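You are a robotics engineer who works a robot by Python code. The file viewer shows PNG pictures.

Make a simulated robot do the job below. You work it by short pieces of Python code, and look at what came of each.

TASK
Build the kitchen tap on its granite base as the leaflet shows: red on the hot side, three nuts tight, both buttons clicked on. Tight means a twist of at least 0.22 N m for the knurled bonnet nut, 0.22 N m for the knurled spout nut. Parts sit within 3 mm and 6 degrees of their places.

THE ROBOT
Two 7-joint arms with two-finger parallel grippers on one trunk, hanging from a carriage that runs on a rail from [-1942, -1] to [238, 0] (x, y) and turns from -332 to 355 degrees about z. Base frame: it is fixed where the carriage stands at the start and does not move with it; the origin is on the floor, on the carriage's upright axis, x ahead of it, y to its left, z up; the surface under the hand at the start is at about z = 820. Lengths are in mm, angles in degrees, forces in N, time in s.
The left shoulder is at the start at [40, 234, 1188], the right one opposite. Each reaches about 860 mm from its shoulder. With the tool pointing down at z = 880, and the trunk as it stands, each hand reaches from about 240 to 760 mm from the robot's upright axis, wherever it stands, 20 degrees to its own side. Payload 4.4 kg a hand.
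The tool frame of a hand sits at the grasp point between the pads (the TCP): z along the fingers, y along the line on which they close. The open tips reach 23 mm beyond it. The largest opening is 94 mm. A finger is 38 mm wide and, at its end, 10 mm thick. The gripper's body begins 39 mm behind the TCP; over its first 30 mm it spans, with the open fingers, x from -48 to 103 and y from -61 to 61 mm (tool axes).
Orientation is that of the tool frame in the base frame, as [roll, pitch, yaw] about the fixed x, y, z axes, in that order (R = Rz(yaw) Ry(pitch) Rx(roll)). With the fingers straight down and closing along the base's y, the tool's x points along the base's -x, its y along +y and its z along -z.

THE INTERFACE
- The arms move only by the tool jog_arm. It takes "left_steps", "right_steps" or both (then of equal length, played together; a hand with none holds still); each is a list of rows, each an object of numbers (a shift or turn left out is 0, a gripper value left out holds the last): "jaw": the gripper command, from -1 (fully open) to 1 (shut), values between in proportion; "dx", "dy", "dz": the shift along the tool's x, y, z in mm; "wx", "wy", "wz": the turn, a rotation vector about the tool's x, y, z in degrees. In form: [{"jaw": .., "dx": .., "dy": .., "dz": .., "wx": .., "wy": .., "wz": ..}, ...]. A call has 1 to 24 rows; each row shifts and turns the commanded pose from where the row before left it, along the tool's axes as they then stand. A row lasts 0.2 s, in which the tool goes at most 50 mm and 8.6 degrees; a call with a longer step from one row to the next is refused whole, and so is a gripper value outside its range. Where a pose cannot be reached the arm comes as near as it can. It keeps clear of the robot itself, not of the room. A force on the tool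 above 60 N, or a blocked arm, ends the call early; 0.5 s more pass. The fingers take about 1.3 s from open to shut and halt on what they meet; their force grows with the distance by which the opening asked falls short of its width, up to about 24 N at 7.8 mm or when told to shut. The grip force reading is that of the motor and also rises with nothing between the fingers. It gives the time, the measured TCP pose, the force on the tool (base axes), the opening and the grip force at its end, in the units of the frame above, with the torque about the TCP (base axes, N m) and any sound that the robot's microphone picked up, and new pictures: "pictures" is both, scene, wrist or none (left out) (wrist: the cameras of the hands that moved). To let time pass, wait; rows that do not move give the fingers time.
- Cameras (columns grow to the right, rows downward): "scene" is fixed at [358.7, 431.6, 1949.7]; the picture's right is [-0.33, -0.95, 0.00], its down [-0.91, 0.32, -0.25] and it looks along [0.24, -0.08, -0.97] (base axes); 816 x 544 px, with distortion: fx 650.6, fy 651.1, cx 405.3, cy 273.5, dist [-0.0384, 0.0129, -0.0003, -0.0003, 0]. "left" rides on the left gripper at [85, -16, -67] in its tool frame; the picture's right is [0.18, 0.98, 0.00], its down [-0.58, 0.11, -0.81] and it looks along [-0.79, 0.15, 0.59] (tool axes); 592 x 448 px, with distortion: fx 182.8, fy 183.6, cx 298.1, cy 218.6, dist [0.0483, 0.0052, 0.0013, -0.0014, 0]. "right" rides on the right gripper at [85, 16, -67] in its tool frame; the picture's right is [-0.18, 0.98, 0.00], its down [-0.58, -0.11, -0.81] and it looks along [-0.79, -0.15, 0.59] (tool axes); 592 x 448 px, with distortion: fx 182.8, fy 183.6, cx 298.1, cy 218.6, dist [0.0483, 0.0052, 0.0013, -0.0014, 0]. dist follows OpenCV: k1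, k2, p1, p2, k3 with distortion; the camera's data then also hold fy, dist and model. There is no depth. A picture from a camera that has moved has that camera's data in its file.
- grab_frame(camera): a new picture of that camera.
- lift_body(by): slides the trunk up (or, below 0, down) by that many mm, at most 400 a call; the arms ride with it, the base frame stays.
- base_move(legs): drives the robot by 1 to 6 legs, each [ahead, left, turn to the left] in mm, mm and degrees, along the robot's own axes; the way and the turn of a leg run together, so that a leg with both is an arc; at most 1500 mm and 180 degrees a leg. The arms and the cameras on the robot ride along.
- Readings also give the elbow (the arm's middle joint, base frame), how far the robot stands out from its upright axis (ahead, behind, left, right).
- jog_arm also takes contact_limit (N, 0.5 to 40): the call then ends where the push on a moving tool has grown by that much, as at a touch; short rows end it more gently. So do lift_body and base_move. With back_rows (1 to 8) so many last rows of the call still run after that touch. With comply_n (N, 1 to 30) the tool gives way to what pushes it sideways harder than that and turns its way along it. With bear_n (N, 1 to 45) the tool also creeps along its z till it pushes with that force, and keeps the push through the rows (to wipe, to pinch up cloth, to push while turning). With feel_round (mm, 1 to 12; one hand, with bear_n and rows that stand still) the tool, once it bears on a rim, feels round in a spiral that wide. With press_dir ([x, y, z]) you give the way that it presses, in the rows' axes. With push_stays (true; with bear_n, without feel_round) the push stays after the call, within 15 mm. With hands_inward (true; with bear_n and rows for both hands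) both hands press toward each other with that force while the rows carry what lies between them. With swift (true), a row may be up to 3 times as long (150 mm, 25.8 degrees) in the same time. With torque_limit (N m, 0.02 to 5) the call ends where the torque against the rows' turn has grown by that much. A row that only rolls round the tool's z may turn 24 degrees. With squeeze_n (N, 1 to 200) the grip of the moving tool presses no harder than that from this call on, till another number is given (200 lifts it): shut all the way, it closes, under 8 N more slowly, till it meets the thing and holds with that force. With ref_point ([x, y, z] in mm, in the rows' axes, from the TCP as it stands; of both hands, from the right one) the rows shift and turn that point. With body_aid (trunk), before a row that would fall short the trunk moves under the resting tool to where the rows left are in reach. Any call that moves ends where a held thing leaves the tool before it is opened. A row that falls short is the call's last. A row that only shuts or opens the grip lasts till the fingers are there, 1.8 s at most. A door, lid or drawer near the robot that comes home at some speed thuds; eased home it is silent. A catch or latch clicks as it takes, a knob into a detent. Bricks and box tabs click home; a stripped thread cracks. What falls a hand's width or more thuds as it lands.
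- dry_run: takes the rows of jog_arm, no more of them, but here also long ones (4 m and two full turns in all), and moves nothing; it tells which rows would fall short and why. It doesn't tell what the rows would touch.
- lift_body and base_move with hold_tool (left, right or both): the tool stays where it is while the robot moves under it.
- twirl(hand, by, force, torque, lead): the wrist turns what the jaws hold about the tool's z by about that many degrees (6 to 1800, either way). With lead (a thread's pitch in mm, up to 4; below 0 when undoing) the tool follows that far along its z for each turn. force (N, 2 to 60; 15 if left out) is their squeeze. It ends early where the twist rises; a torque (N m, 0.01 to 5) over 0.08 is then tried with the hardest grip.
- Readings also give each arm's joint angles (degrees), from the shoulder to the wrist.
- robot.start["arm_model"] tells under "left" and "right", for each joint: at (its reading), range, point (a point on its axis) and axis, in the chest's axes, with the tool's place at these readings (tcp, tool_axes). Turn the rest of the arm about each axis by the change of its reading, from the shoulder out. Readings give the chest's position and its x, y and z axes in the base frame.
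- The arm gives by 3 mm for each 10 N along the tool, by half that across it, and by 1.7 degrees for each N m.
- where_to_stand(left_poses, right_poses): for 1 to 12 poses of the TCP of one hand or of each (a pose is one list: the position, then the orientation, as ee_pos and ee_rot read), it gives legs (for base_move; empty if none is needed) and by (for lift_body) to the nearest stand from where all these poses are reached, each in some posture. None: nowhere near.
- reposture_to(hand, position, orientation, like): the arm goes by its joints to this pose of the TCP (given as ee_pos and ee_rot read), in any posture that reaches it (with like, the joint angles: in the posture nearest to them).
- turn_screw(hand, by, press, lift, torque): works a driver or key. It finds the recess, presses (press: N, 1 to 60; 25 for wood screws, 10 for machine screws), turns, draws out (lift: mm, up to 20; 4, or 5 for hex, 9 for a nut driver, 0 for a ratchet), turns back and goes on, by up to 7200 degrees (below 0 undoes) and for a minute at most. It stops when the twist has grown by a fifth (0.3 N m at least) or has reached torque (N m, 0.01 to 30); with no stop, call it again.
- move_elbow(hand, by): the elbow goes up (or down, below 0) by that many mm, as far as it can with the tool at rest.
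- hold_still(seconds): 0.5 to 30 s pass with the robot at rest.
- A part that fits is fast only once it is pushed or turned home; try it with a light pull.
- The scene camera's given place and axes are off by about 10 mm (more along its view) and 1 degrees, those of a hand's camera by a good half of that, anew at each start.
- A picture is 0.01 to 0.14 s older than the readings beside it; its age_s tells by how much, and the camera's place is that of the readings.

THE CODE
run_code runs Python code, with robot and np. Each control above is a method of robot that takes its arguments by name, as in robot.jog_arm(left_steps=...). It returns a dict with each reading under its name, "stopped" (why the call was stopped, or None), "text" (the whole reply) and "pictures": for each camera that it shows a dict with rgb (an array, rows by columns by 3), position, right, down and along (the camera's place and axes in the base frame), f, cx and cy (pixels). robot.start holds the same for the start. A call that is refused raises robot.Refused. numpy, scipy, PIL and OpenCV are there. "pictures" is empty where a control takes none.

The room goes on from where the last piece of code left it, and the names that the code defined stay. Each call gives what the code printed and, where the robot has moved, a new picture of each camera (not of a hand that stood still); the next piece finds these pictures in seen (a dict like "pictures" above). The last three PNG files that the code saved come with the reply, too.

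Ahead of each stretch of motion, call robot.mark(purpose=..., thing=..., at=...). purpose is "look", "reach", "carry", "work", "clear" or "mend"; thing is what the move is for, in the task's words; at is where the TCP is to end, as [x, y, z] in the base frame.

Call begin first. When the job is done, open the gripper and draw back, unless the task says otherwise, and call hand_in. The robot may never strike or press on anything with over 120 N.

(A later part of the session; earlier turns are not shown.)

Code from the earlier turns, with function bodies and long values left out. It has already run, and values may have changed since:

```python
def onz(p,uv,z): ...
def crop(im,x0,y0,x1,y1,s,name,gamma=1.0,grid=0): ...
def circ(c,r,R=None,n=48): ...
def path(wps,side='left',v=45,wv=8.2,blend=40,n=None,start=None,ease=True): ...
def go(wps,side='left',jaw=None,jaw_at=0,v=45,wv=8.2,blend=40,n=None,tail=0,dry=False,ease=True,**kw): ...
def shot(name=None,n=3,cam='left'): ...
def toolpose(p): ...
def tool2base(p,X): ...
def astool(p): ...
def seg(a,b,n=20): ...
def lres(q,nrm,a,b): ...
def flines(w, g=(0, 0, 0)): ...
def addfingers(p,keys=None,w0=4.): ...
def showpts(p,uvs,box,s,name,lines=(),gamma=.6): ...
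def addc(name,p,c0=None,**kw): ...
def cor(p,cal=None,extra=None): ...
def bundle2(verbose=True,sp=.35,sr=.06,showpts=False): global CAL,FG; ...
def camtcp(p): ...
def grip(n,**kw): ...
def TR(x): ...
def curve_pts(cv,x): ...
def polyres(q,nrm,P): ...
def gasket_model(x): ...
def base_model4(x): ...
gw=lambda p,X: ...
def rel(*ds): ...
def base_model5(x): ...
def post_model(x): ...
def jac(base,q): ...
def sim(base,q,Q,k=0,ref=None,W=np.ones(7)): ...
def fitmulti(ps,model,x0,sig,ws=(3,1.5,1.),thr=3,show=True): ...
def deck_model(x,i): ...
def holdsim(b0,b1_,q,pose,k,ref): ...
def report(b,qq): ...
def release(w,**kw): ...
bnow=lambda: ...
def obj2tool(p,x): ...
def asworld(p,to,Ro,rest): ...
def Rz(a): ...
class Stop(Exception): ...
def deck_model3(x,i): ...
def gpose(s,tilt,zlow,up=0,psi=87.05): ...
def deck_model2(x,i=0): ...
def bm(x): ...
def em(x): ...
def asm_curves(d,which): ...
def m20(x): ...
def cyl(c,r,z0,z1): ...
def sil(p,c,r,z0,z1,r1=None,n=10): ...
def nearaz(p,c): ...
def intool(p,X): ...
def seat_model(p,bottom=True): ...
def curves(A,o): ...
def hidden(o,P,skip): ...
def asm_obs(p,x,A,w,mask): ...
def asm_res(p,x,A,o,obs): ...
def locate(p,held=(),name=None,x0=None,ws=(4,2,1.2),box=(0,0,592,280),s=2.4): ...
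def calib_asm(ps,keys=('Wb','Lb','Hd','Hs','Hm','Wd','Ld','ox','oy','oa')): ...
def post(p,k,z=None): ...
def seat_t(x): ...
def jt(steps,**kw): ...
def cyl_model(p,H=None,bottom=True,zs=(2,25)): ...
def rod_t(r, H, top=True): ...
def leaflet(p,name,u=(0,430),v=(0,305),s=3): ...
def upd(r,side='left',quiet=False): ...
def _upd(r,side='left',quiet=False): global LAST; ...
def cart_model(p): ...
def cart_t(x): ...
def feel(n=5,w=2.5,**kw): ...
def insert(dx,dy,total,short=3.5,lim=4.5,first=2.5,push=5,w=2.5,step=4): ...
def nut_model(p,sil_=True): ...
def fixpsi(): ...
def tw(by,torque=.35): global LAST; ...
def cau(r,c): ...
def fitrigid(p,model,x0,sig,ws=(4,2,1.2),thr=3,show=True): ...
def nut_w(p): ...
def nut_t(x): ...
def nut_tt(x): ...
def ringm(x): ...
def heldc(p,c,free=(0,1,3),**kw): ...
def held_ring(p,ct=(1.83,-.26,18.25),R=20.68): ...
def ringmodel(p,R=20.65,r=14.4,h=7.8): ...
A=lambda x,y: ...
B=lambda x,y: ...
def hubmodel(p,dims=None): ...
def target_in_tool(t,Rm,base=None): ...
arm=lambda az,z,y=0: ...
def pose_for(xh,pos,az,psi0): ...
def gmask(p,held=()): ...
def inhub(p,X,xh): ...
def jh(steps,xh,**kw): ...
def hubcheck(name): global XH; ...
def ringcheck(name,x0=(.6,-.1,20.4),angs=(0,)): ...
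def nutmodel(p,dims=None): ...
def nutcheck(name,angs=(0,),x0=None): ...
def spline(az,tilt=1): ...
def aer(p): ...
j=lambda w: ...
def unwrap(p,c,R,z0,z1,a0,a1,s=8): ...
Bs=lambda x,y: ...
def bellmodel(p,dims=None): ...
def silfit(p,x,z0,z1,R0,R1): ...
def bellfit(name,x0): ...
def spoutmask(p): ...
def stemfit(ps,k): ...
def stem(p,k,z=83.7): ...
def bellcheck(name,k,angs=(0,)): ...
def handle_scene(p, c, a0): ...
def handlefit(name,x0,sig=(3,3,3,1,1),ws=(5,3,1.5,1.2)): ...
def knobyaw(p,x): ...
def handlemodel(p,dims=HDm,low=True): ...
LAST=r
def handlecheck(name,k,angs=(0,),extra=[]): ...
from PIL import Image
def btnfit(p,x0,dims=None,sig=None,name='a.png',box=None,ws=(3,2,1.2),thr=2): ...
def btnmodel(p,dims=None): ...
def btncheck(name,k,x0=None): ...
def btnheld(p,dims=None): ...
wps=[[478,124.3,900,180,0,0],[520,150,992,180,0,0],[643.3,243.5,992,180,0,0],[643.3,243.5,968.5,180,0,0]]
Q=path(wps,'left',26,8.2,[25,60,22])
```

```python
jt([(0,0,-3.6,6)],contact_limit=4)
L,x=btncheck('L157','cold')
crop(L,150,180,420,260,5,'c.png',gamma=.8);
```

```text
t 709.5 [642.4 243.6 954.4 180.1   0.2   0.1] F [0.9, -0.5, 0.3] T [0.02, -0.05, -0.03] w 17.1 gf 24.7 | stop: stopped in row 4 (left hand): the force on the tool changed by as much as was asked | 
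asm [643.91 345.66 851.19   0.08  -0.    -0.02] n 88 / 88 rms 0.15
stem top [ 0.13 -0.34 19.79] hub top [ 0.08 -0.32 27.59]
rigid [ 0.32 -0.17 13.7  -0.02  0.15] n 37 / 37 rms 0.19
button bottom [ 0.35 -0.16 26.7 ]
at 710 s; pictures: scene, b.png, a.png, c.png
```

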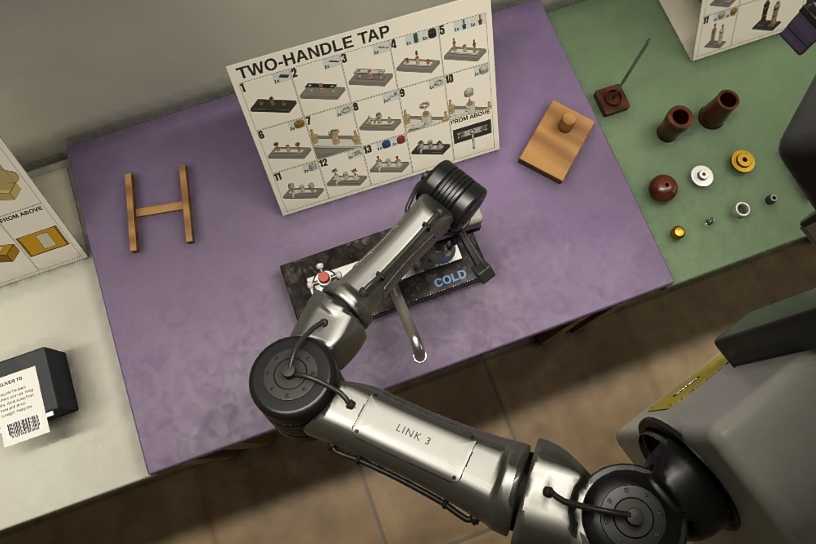

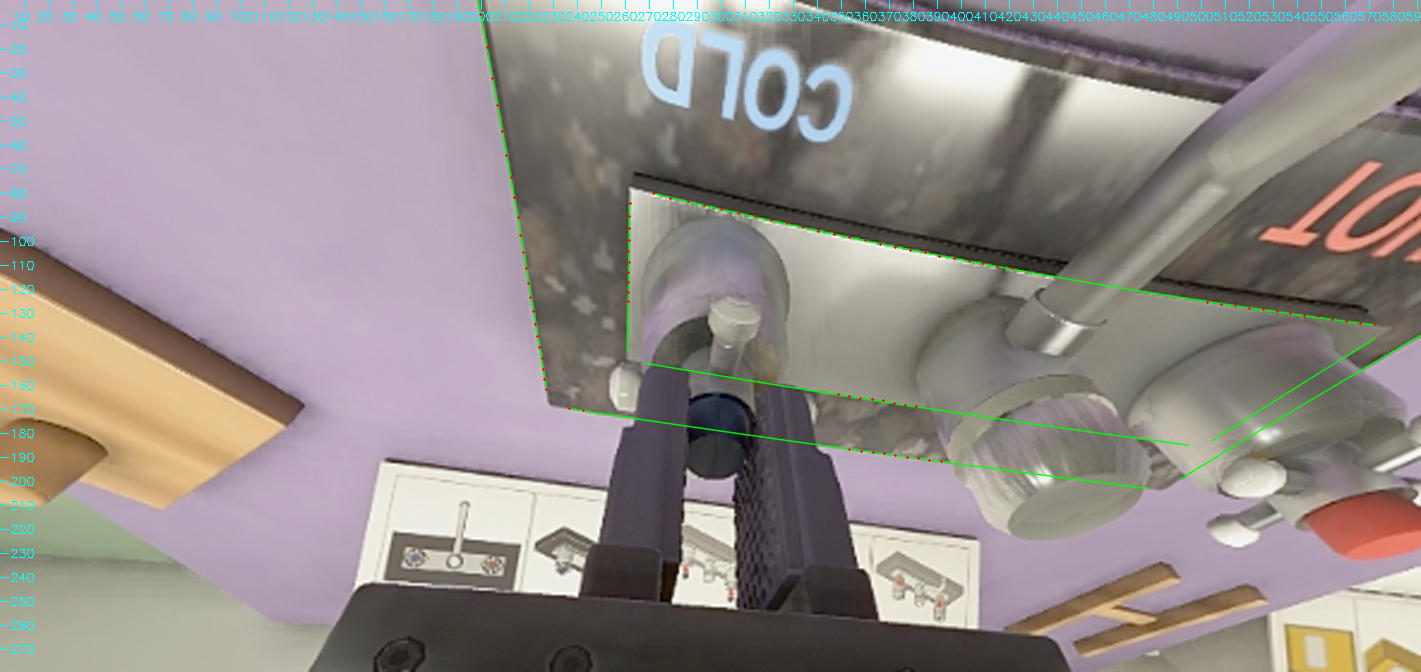

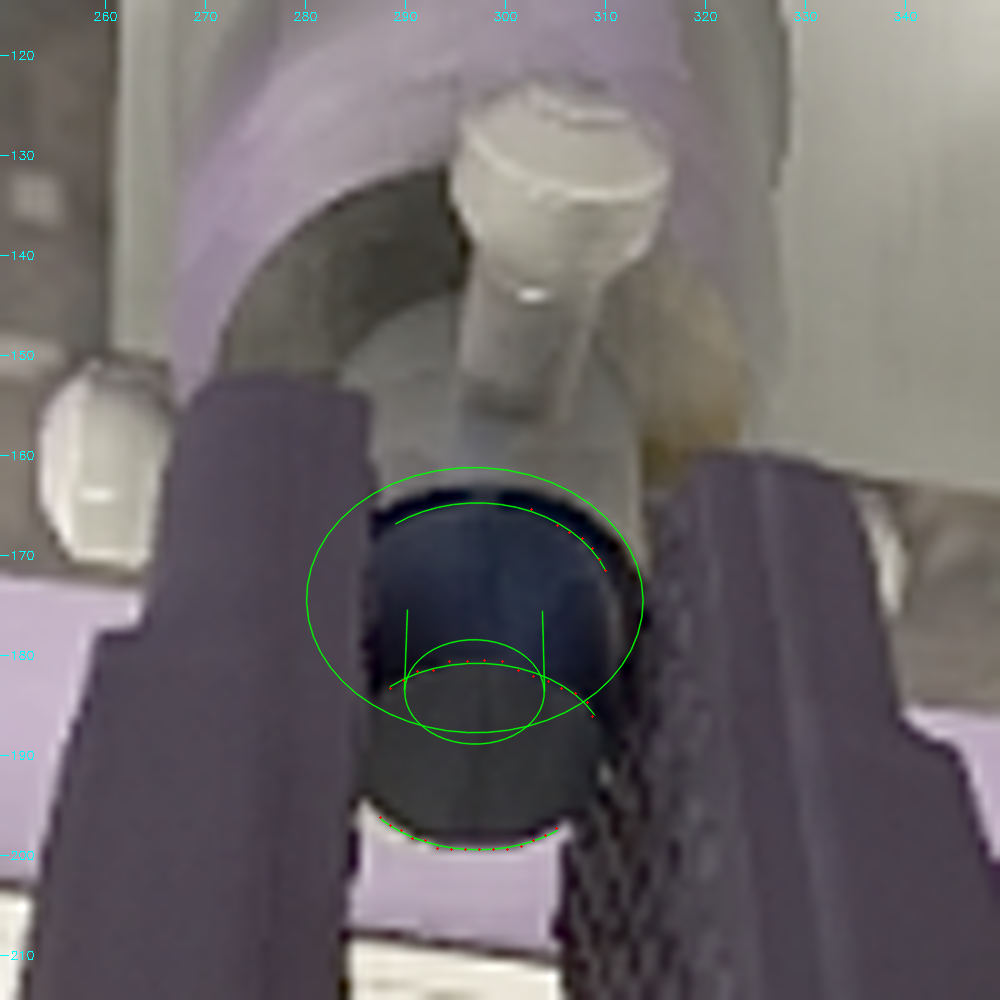

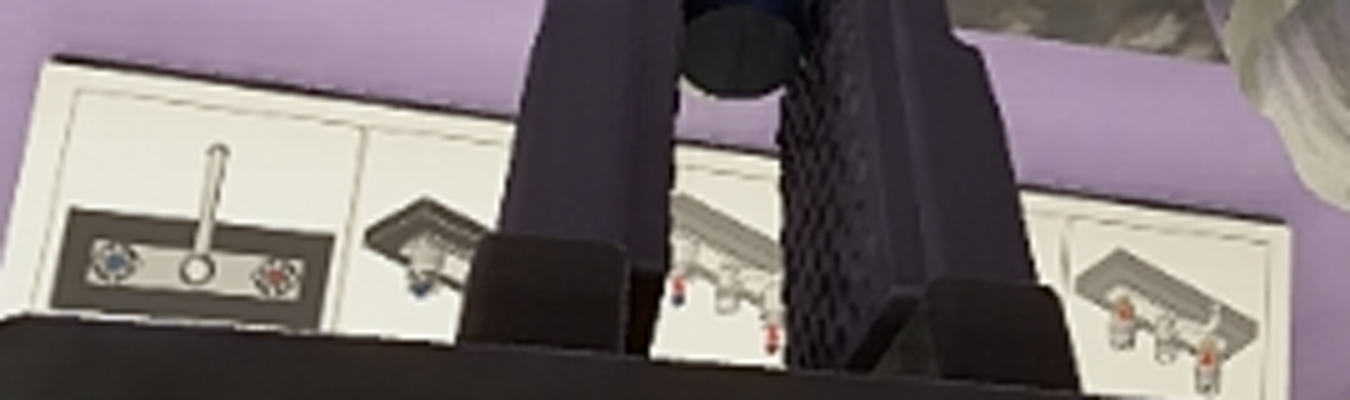

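```python
wps=[[642.4,243.6,1030,180,0,0],[420,300,1090,180,0,0]]
r=go(wps,blend=40,v=42,dry=True)
if 'every row is in reach' in r['text']:
    robot.mark(purpose='clear',thing='blue button',at=[420,300,1090])
    upd(robot.jog_arm(left_steps=[{'jaw':j(36)},{'jaw':j(36)}]))
    go(wps,blend=40,v=42,jaw=94,jaw_at=1)
    print(LAST['left_elbow'])
S=shot('S129',5,'scene'); L=shot('L158')
crop(S,270,190,500,380,6,'a.png');
showpts(S,[],(360,230,460,380),8,'b.png',spline(180)+[circ([475.7,345,915],11.5)])
Image.fromarray(L['rgb']).resize((1480,1120),Image.LANCZOS).save('c.png')
```

```text
9 rows: left hand would fall short: row 7, 8, 9 (row 7: joint 4 at its end (1 is at the shoulder); short by 30.0 mm and 0.0 degrees; the last pose is in reach with the trunk moved by -200.0 mm; with body_aid the robot looks for a place from which the rows are in reach)
Traceback (most recent call last):
  File "code206", line 10, in <module>
    showpts(S,[],(360,230,460,380),8,'b.png',spline(180)+[circ([475.7,345,915],11.5)])
                                             ~~~~~~^^^^^
  File "code139", line 7, in spline
    pr=np.array([[21,-19],[30,-19],[61,-13.5],[rr*np.cos(t)-d[2]*np.sin(t), rr*np.sin(t)+d[2]*np.cos(t)],[172,20]]); a=np.radians(az)
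                                                            ~^^^
IndexError: invalid index to scalar variable.
at 710 s; pictures: scene, a.png
```

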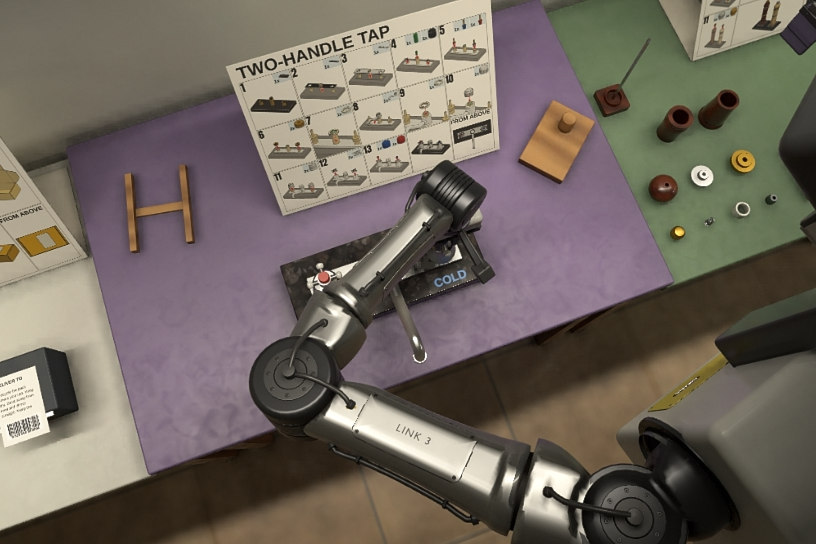

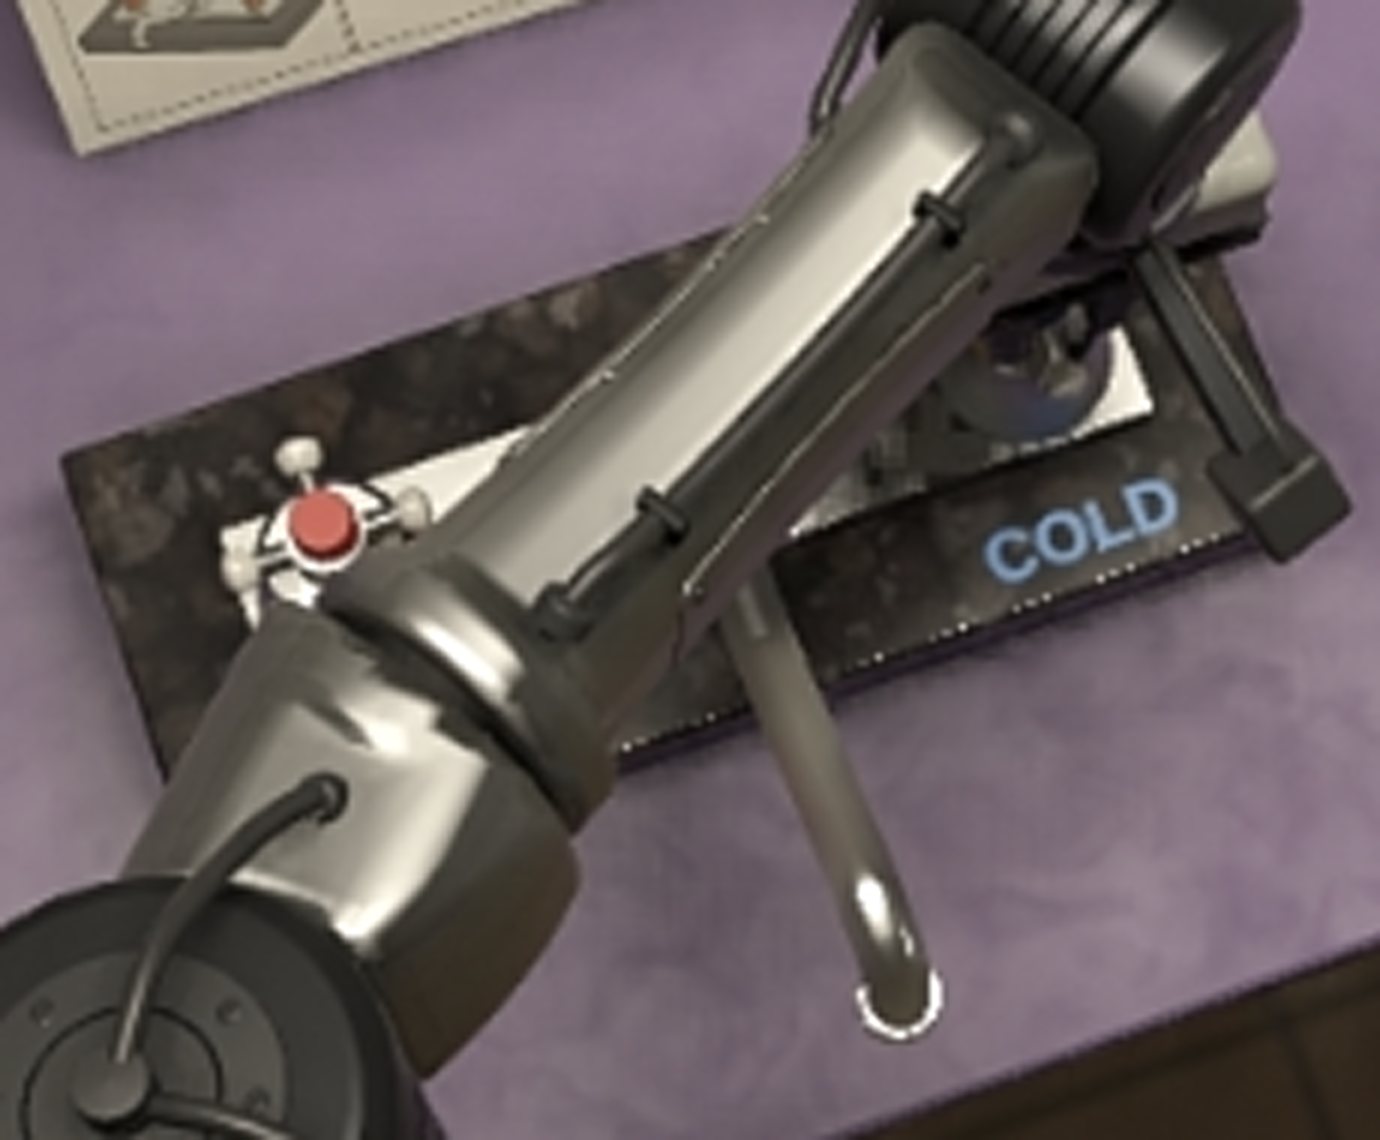

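```python
wps=[[642.4,243.6,1040,180,0,0],[500,580,1090,180,0,0]]
r=go(wps,blend=40,v=42,dry=True)
if 'every row is in reach' in r['text']:
    robot.mark(purpose='clear',thing='blue button',at=[500,580,1090])
    upd(robot.jog_arm(left_steps=[{'jaw':j(36)},{'jaw':j(36)}]))
    go(wps,blend=40,v=42,jaw=94,jaw_at=1)
    print(LAST['left_elbow'])
    S=shot('S130',5,'scene'); L=shot('L159')
    crop(S,270,190,500,380,6,'a.png');
    ax=np.array([[643.7-r_,345.2,z_] for r_,z_ in [(20,890),(61,896),(100,918),(140,940),(160,942),(168,925)]])
    showpts(S,[],(360,230,460,380),8,'b.png',[ax,circ([475.7,345,915],11.5)])
    Image.fromarray(L['rgb']).resize((1480,1120),Image.LANCZOS).save('c.png')
```

```text
13 rows: every row is in reach
t 710.5 [642.4 243.6 954.4 180.1   0.2   0.1] F [-0.5, -0.2, -0.1] T [-0.03, -0.02, 0.02] w 36.0 gf 0.1 | stop:  | 
t 713.5 [ 500.9  579.8 1089.2  180.    -0.2    0.1] F [0.3, 0.0, 0.6] T [0.02, -0.02, -0.01] w 93.9 gf 0.1 | stop:  | 
[173.9, 607.6, 1253.3]
at 714 s; pictures: scene, left, a.png, b.png, c.png
```

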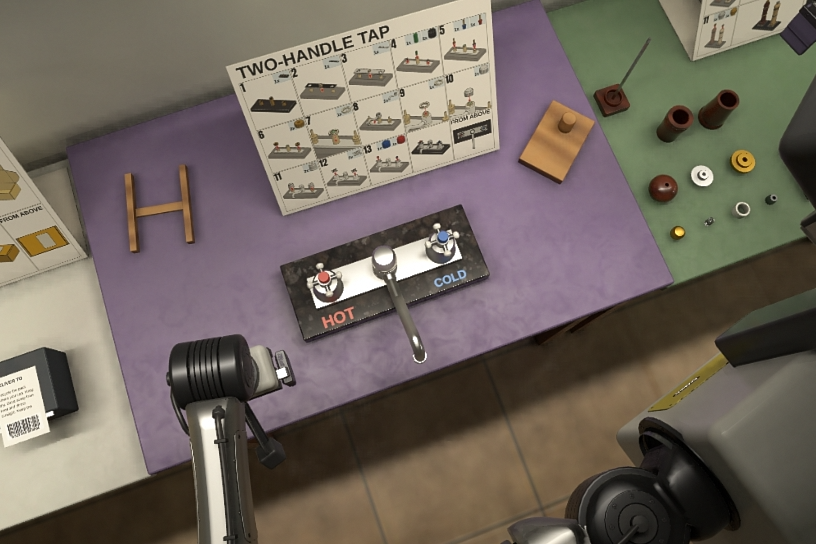

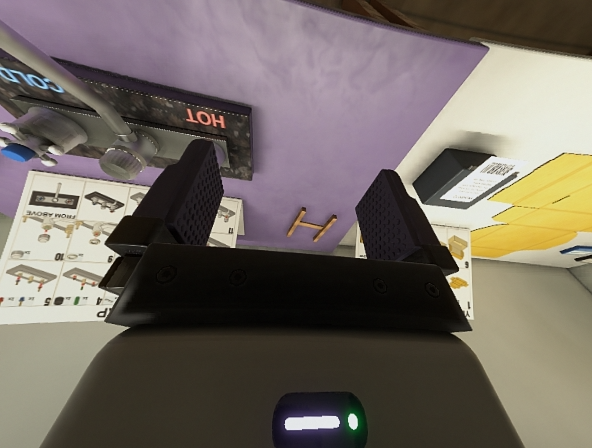

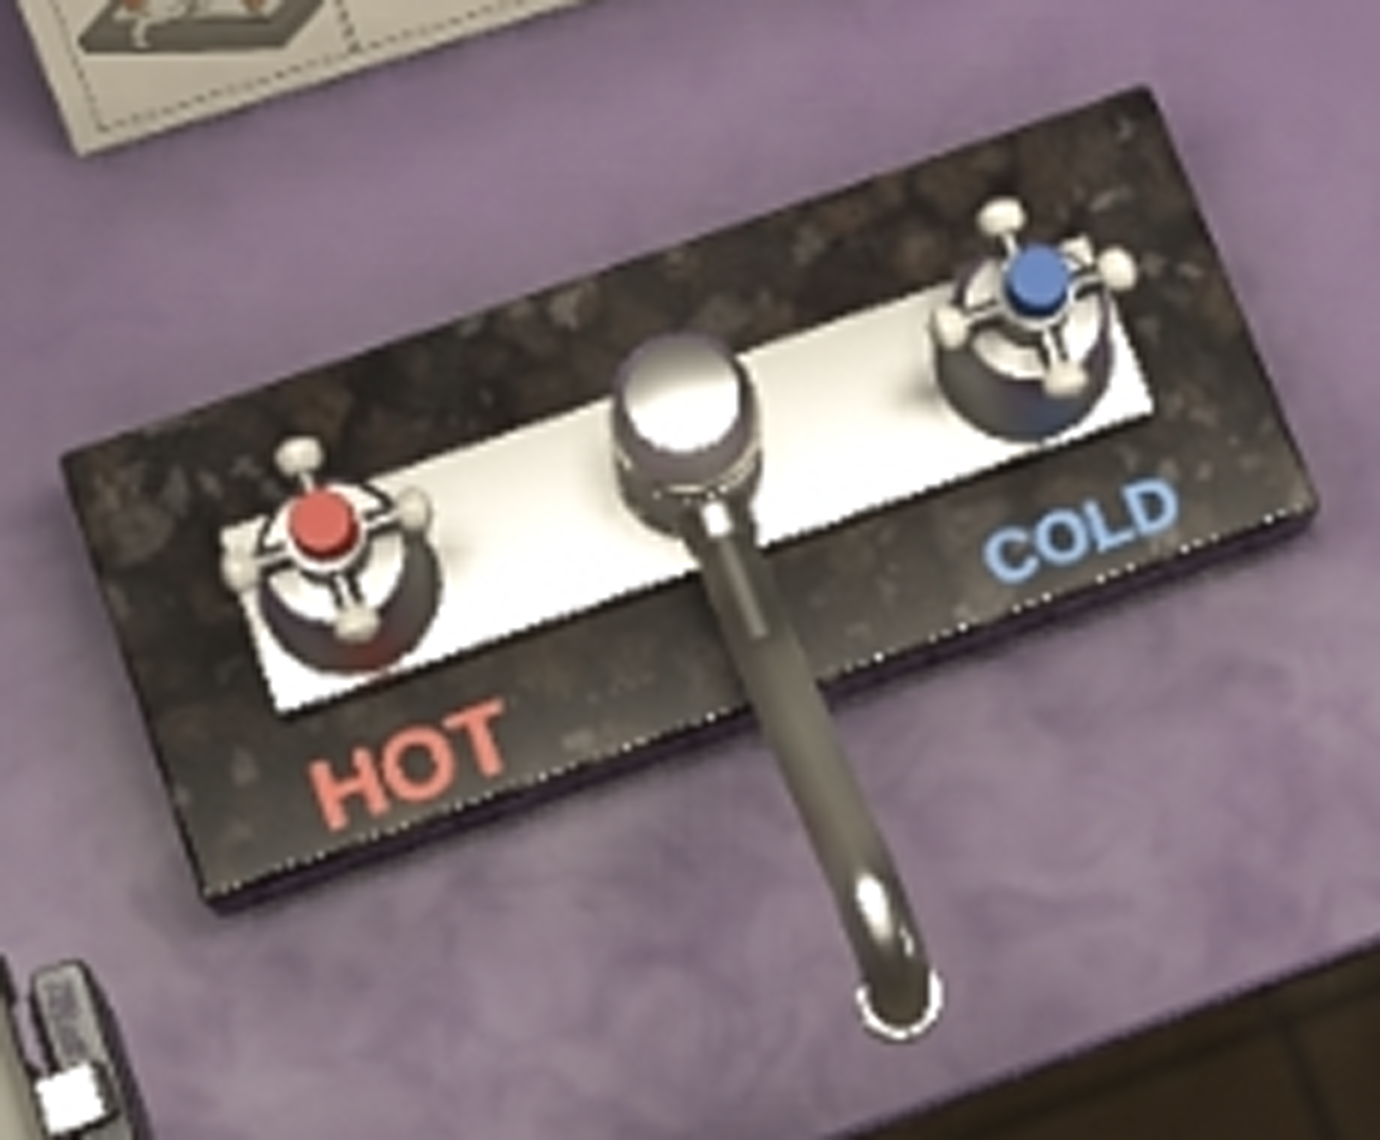

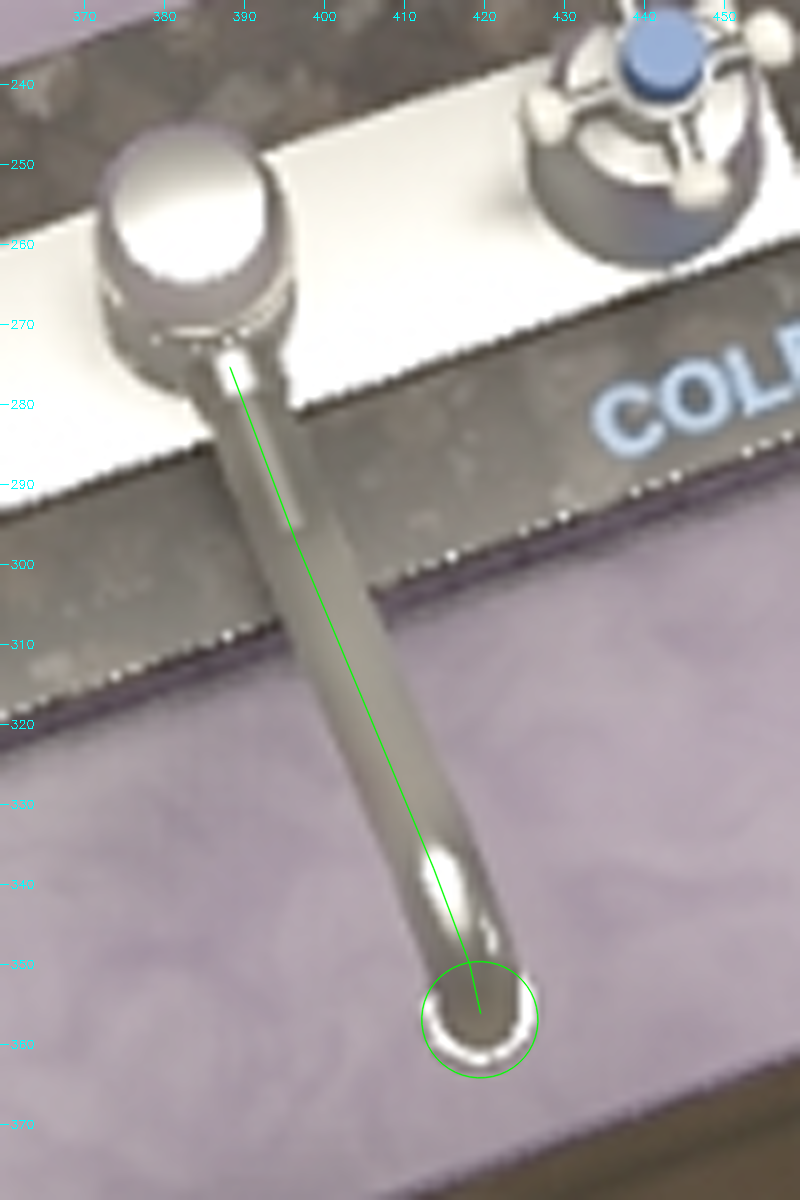

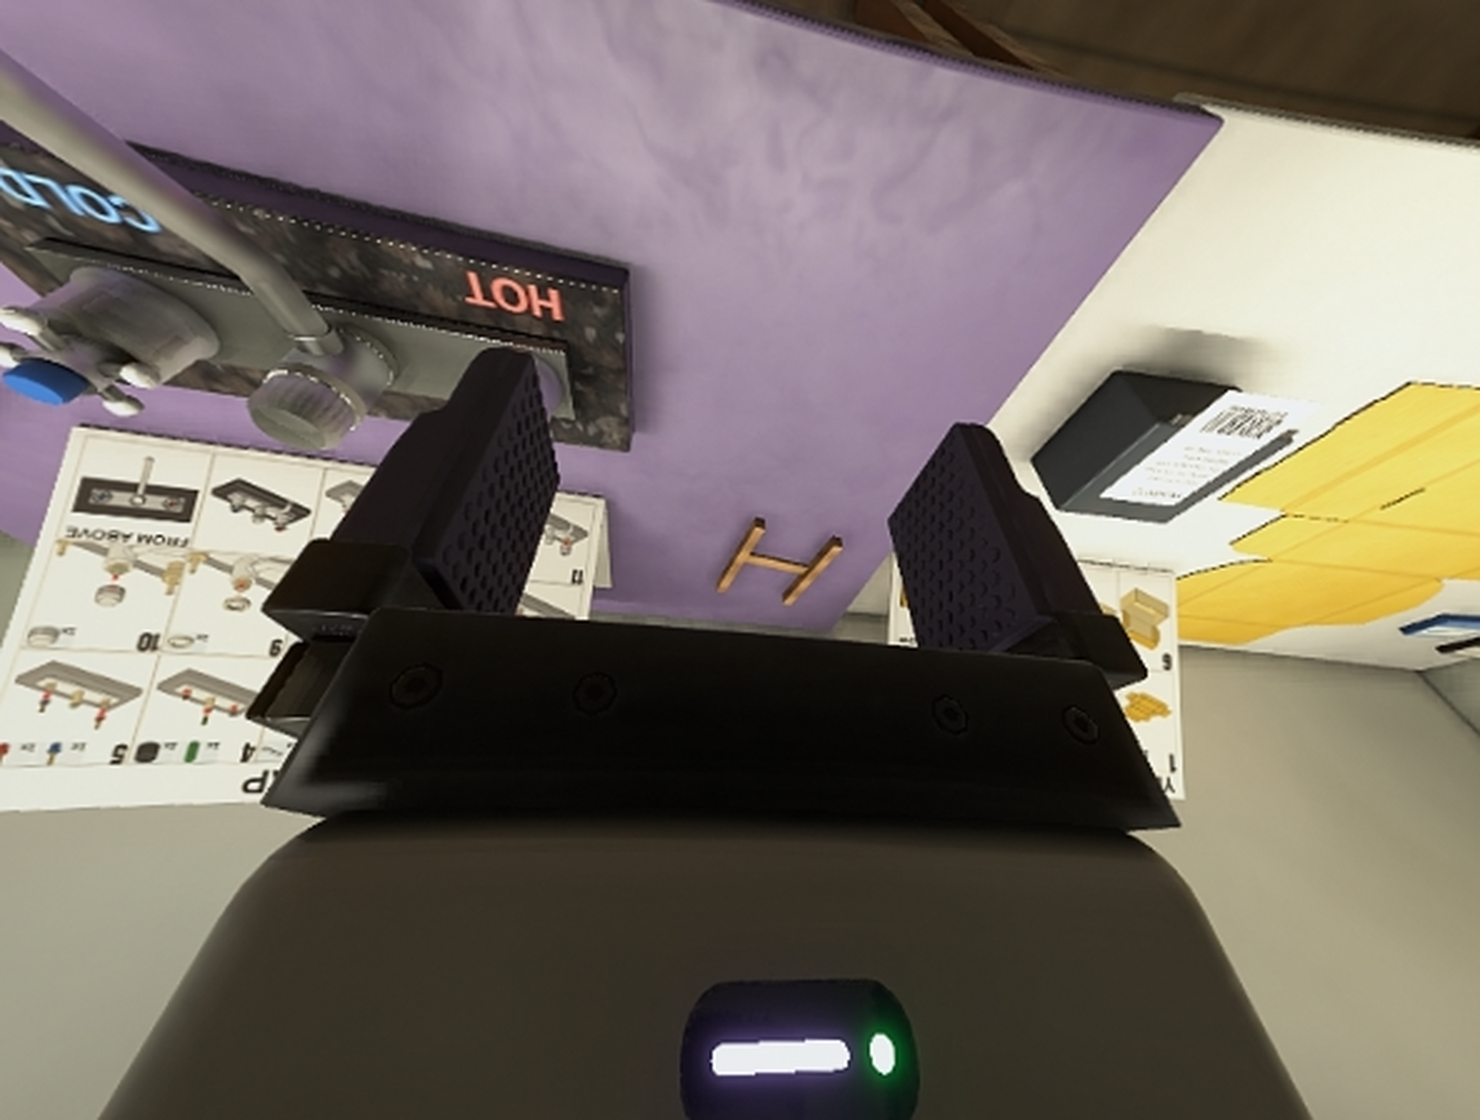

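```python
q=cor(S)
def px(X,Y): return np.array([270+(X+.5)/6-.5,190+(Y+.5)/6-.5])
for k,pts in dict(hot=[(297,456),(354,622),(238,567),(413,511)],cold=[(1001,217),(1066,380),(949,329),(1118,268)]).items():
    P=np.array([onz(q,px(*a),917.5) for a in pts]); d1=P[0]-P[1]; d2=P[2]-P[3]
    print(k,'centre',P.mean(0).round(1),'angles',np.degrees(np.arctan2(d1[1],d1[0])).round(1),(np.degrees(np.arctan2(d2[1],d2[0]))-90).round(1))
for k,a in dict(red=(323,522),blue=(1037,277)).items(): print(k,onz(q,px(*a),941).round(1))
s0=robot.start['pictures']['scene']['rgb']
Image.fromarray(np.vstack([s0,S['rgb']])).resize((1224,1632),Image.LANCZOS).save('a.png')
```

```text
hot centre [646.  447.8 917.5] angles 0.1 -1.3
cold centre [645.2 243.3 917.5] angles 0.3 0.9
red [644.2 446.5 941. ]
blue [644.1 244.4 941. ]
at 714 s; pictures: a.png
```

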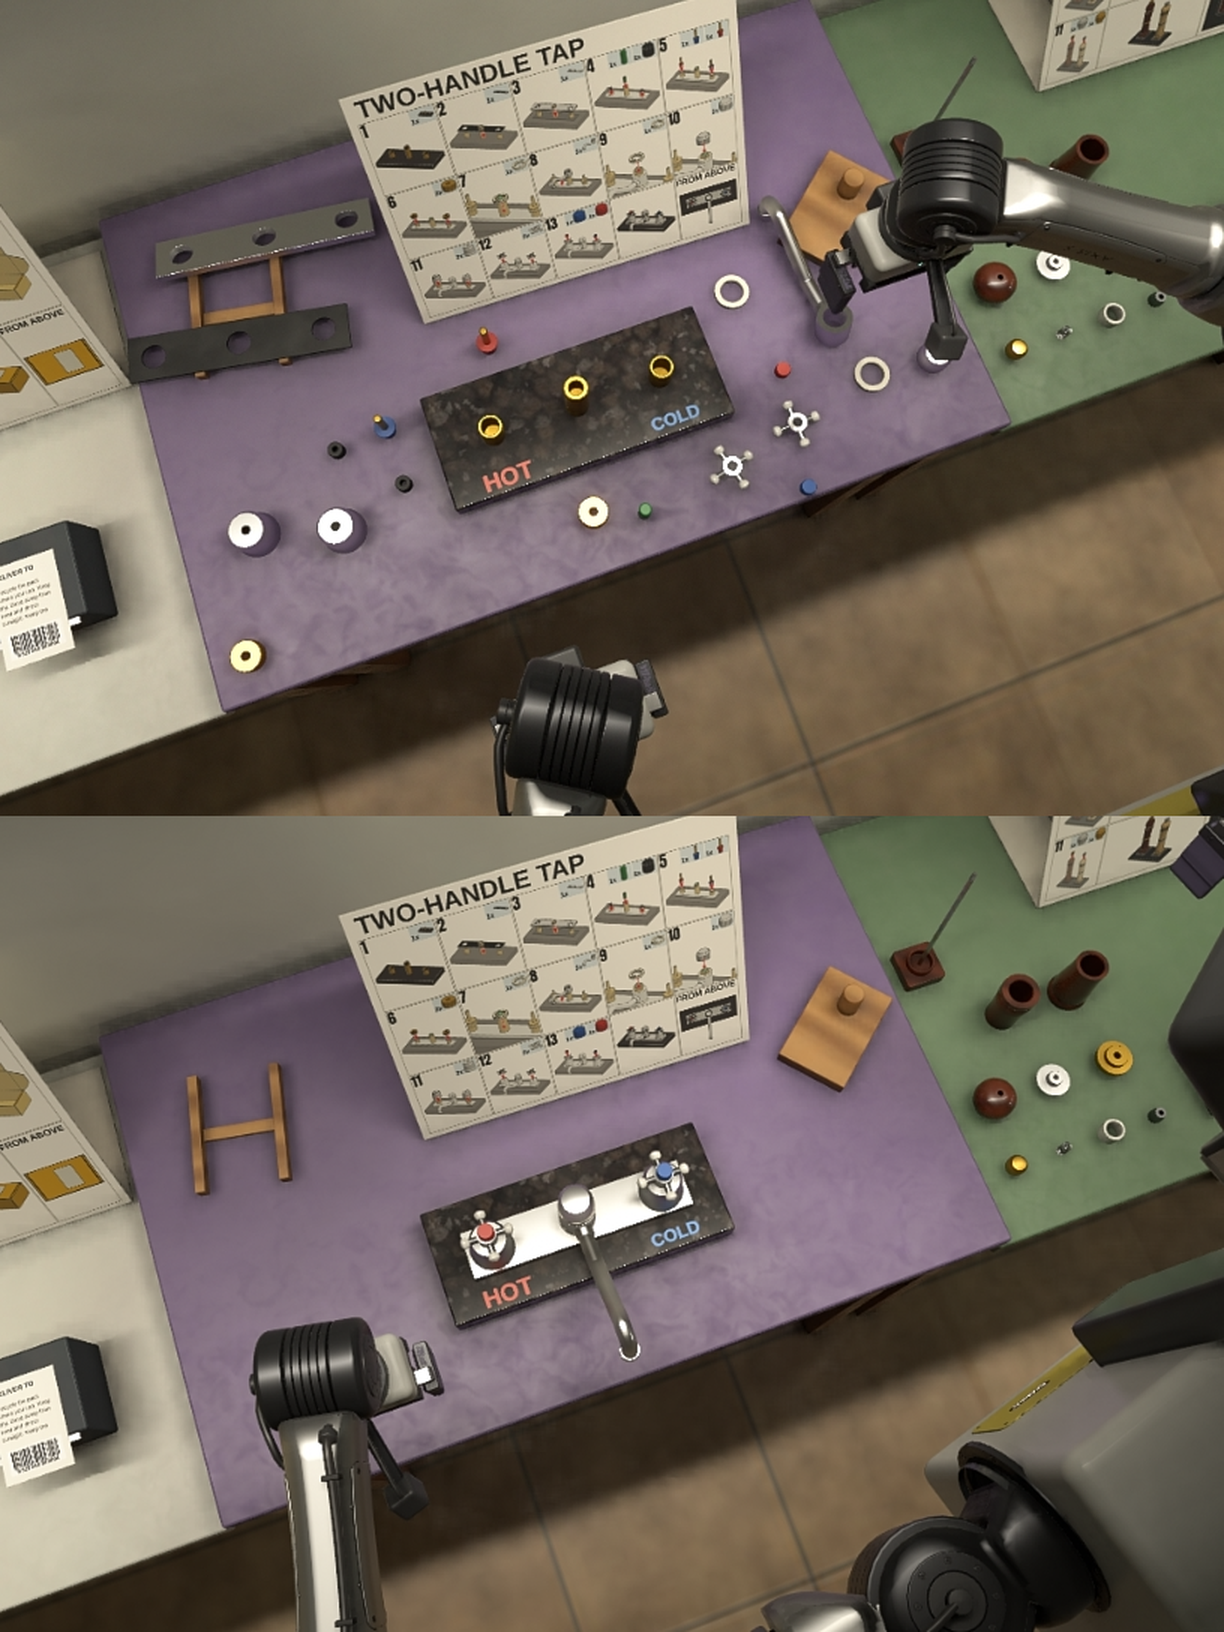

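Request:
hand_in()

```text
Handed in.
```

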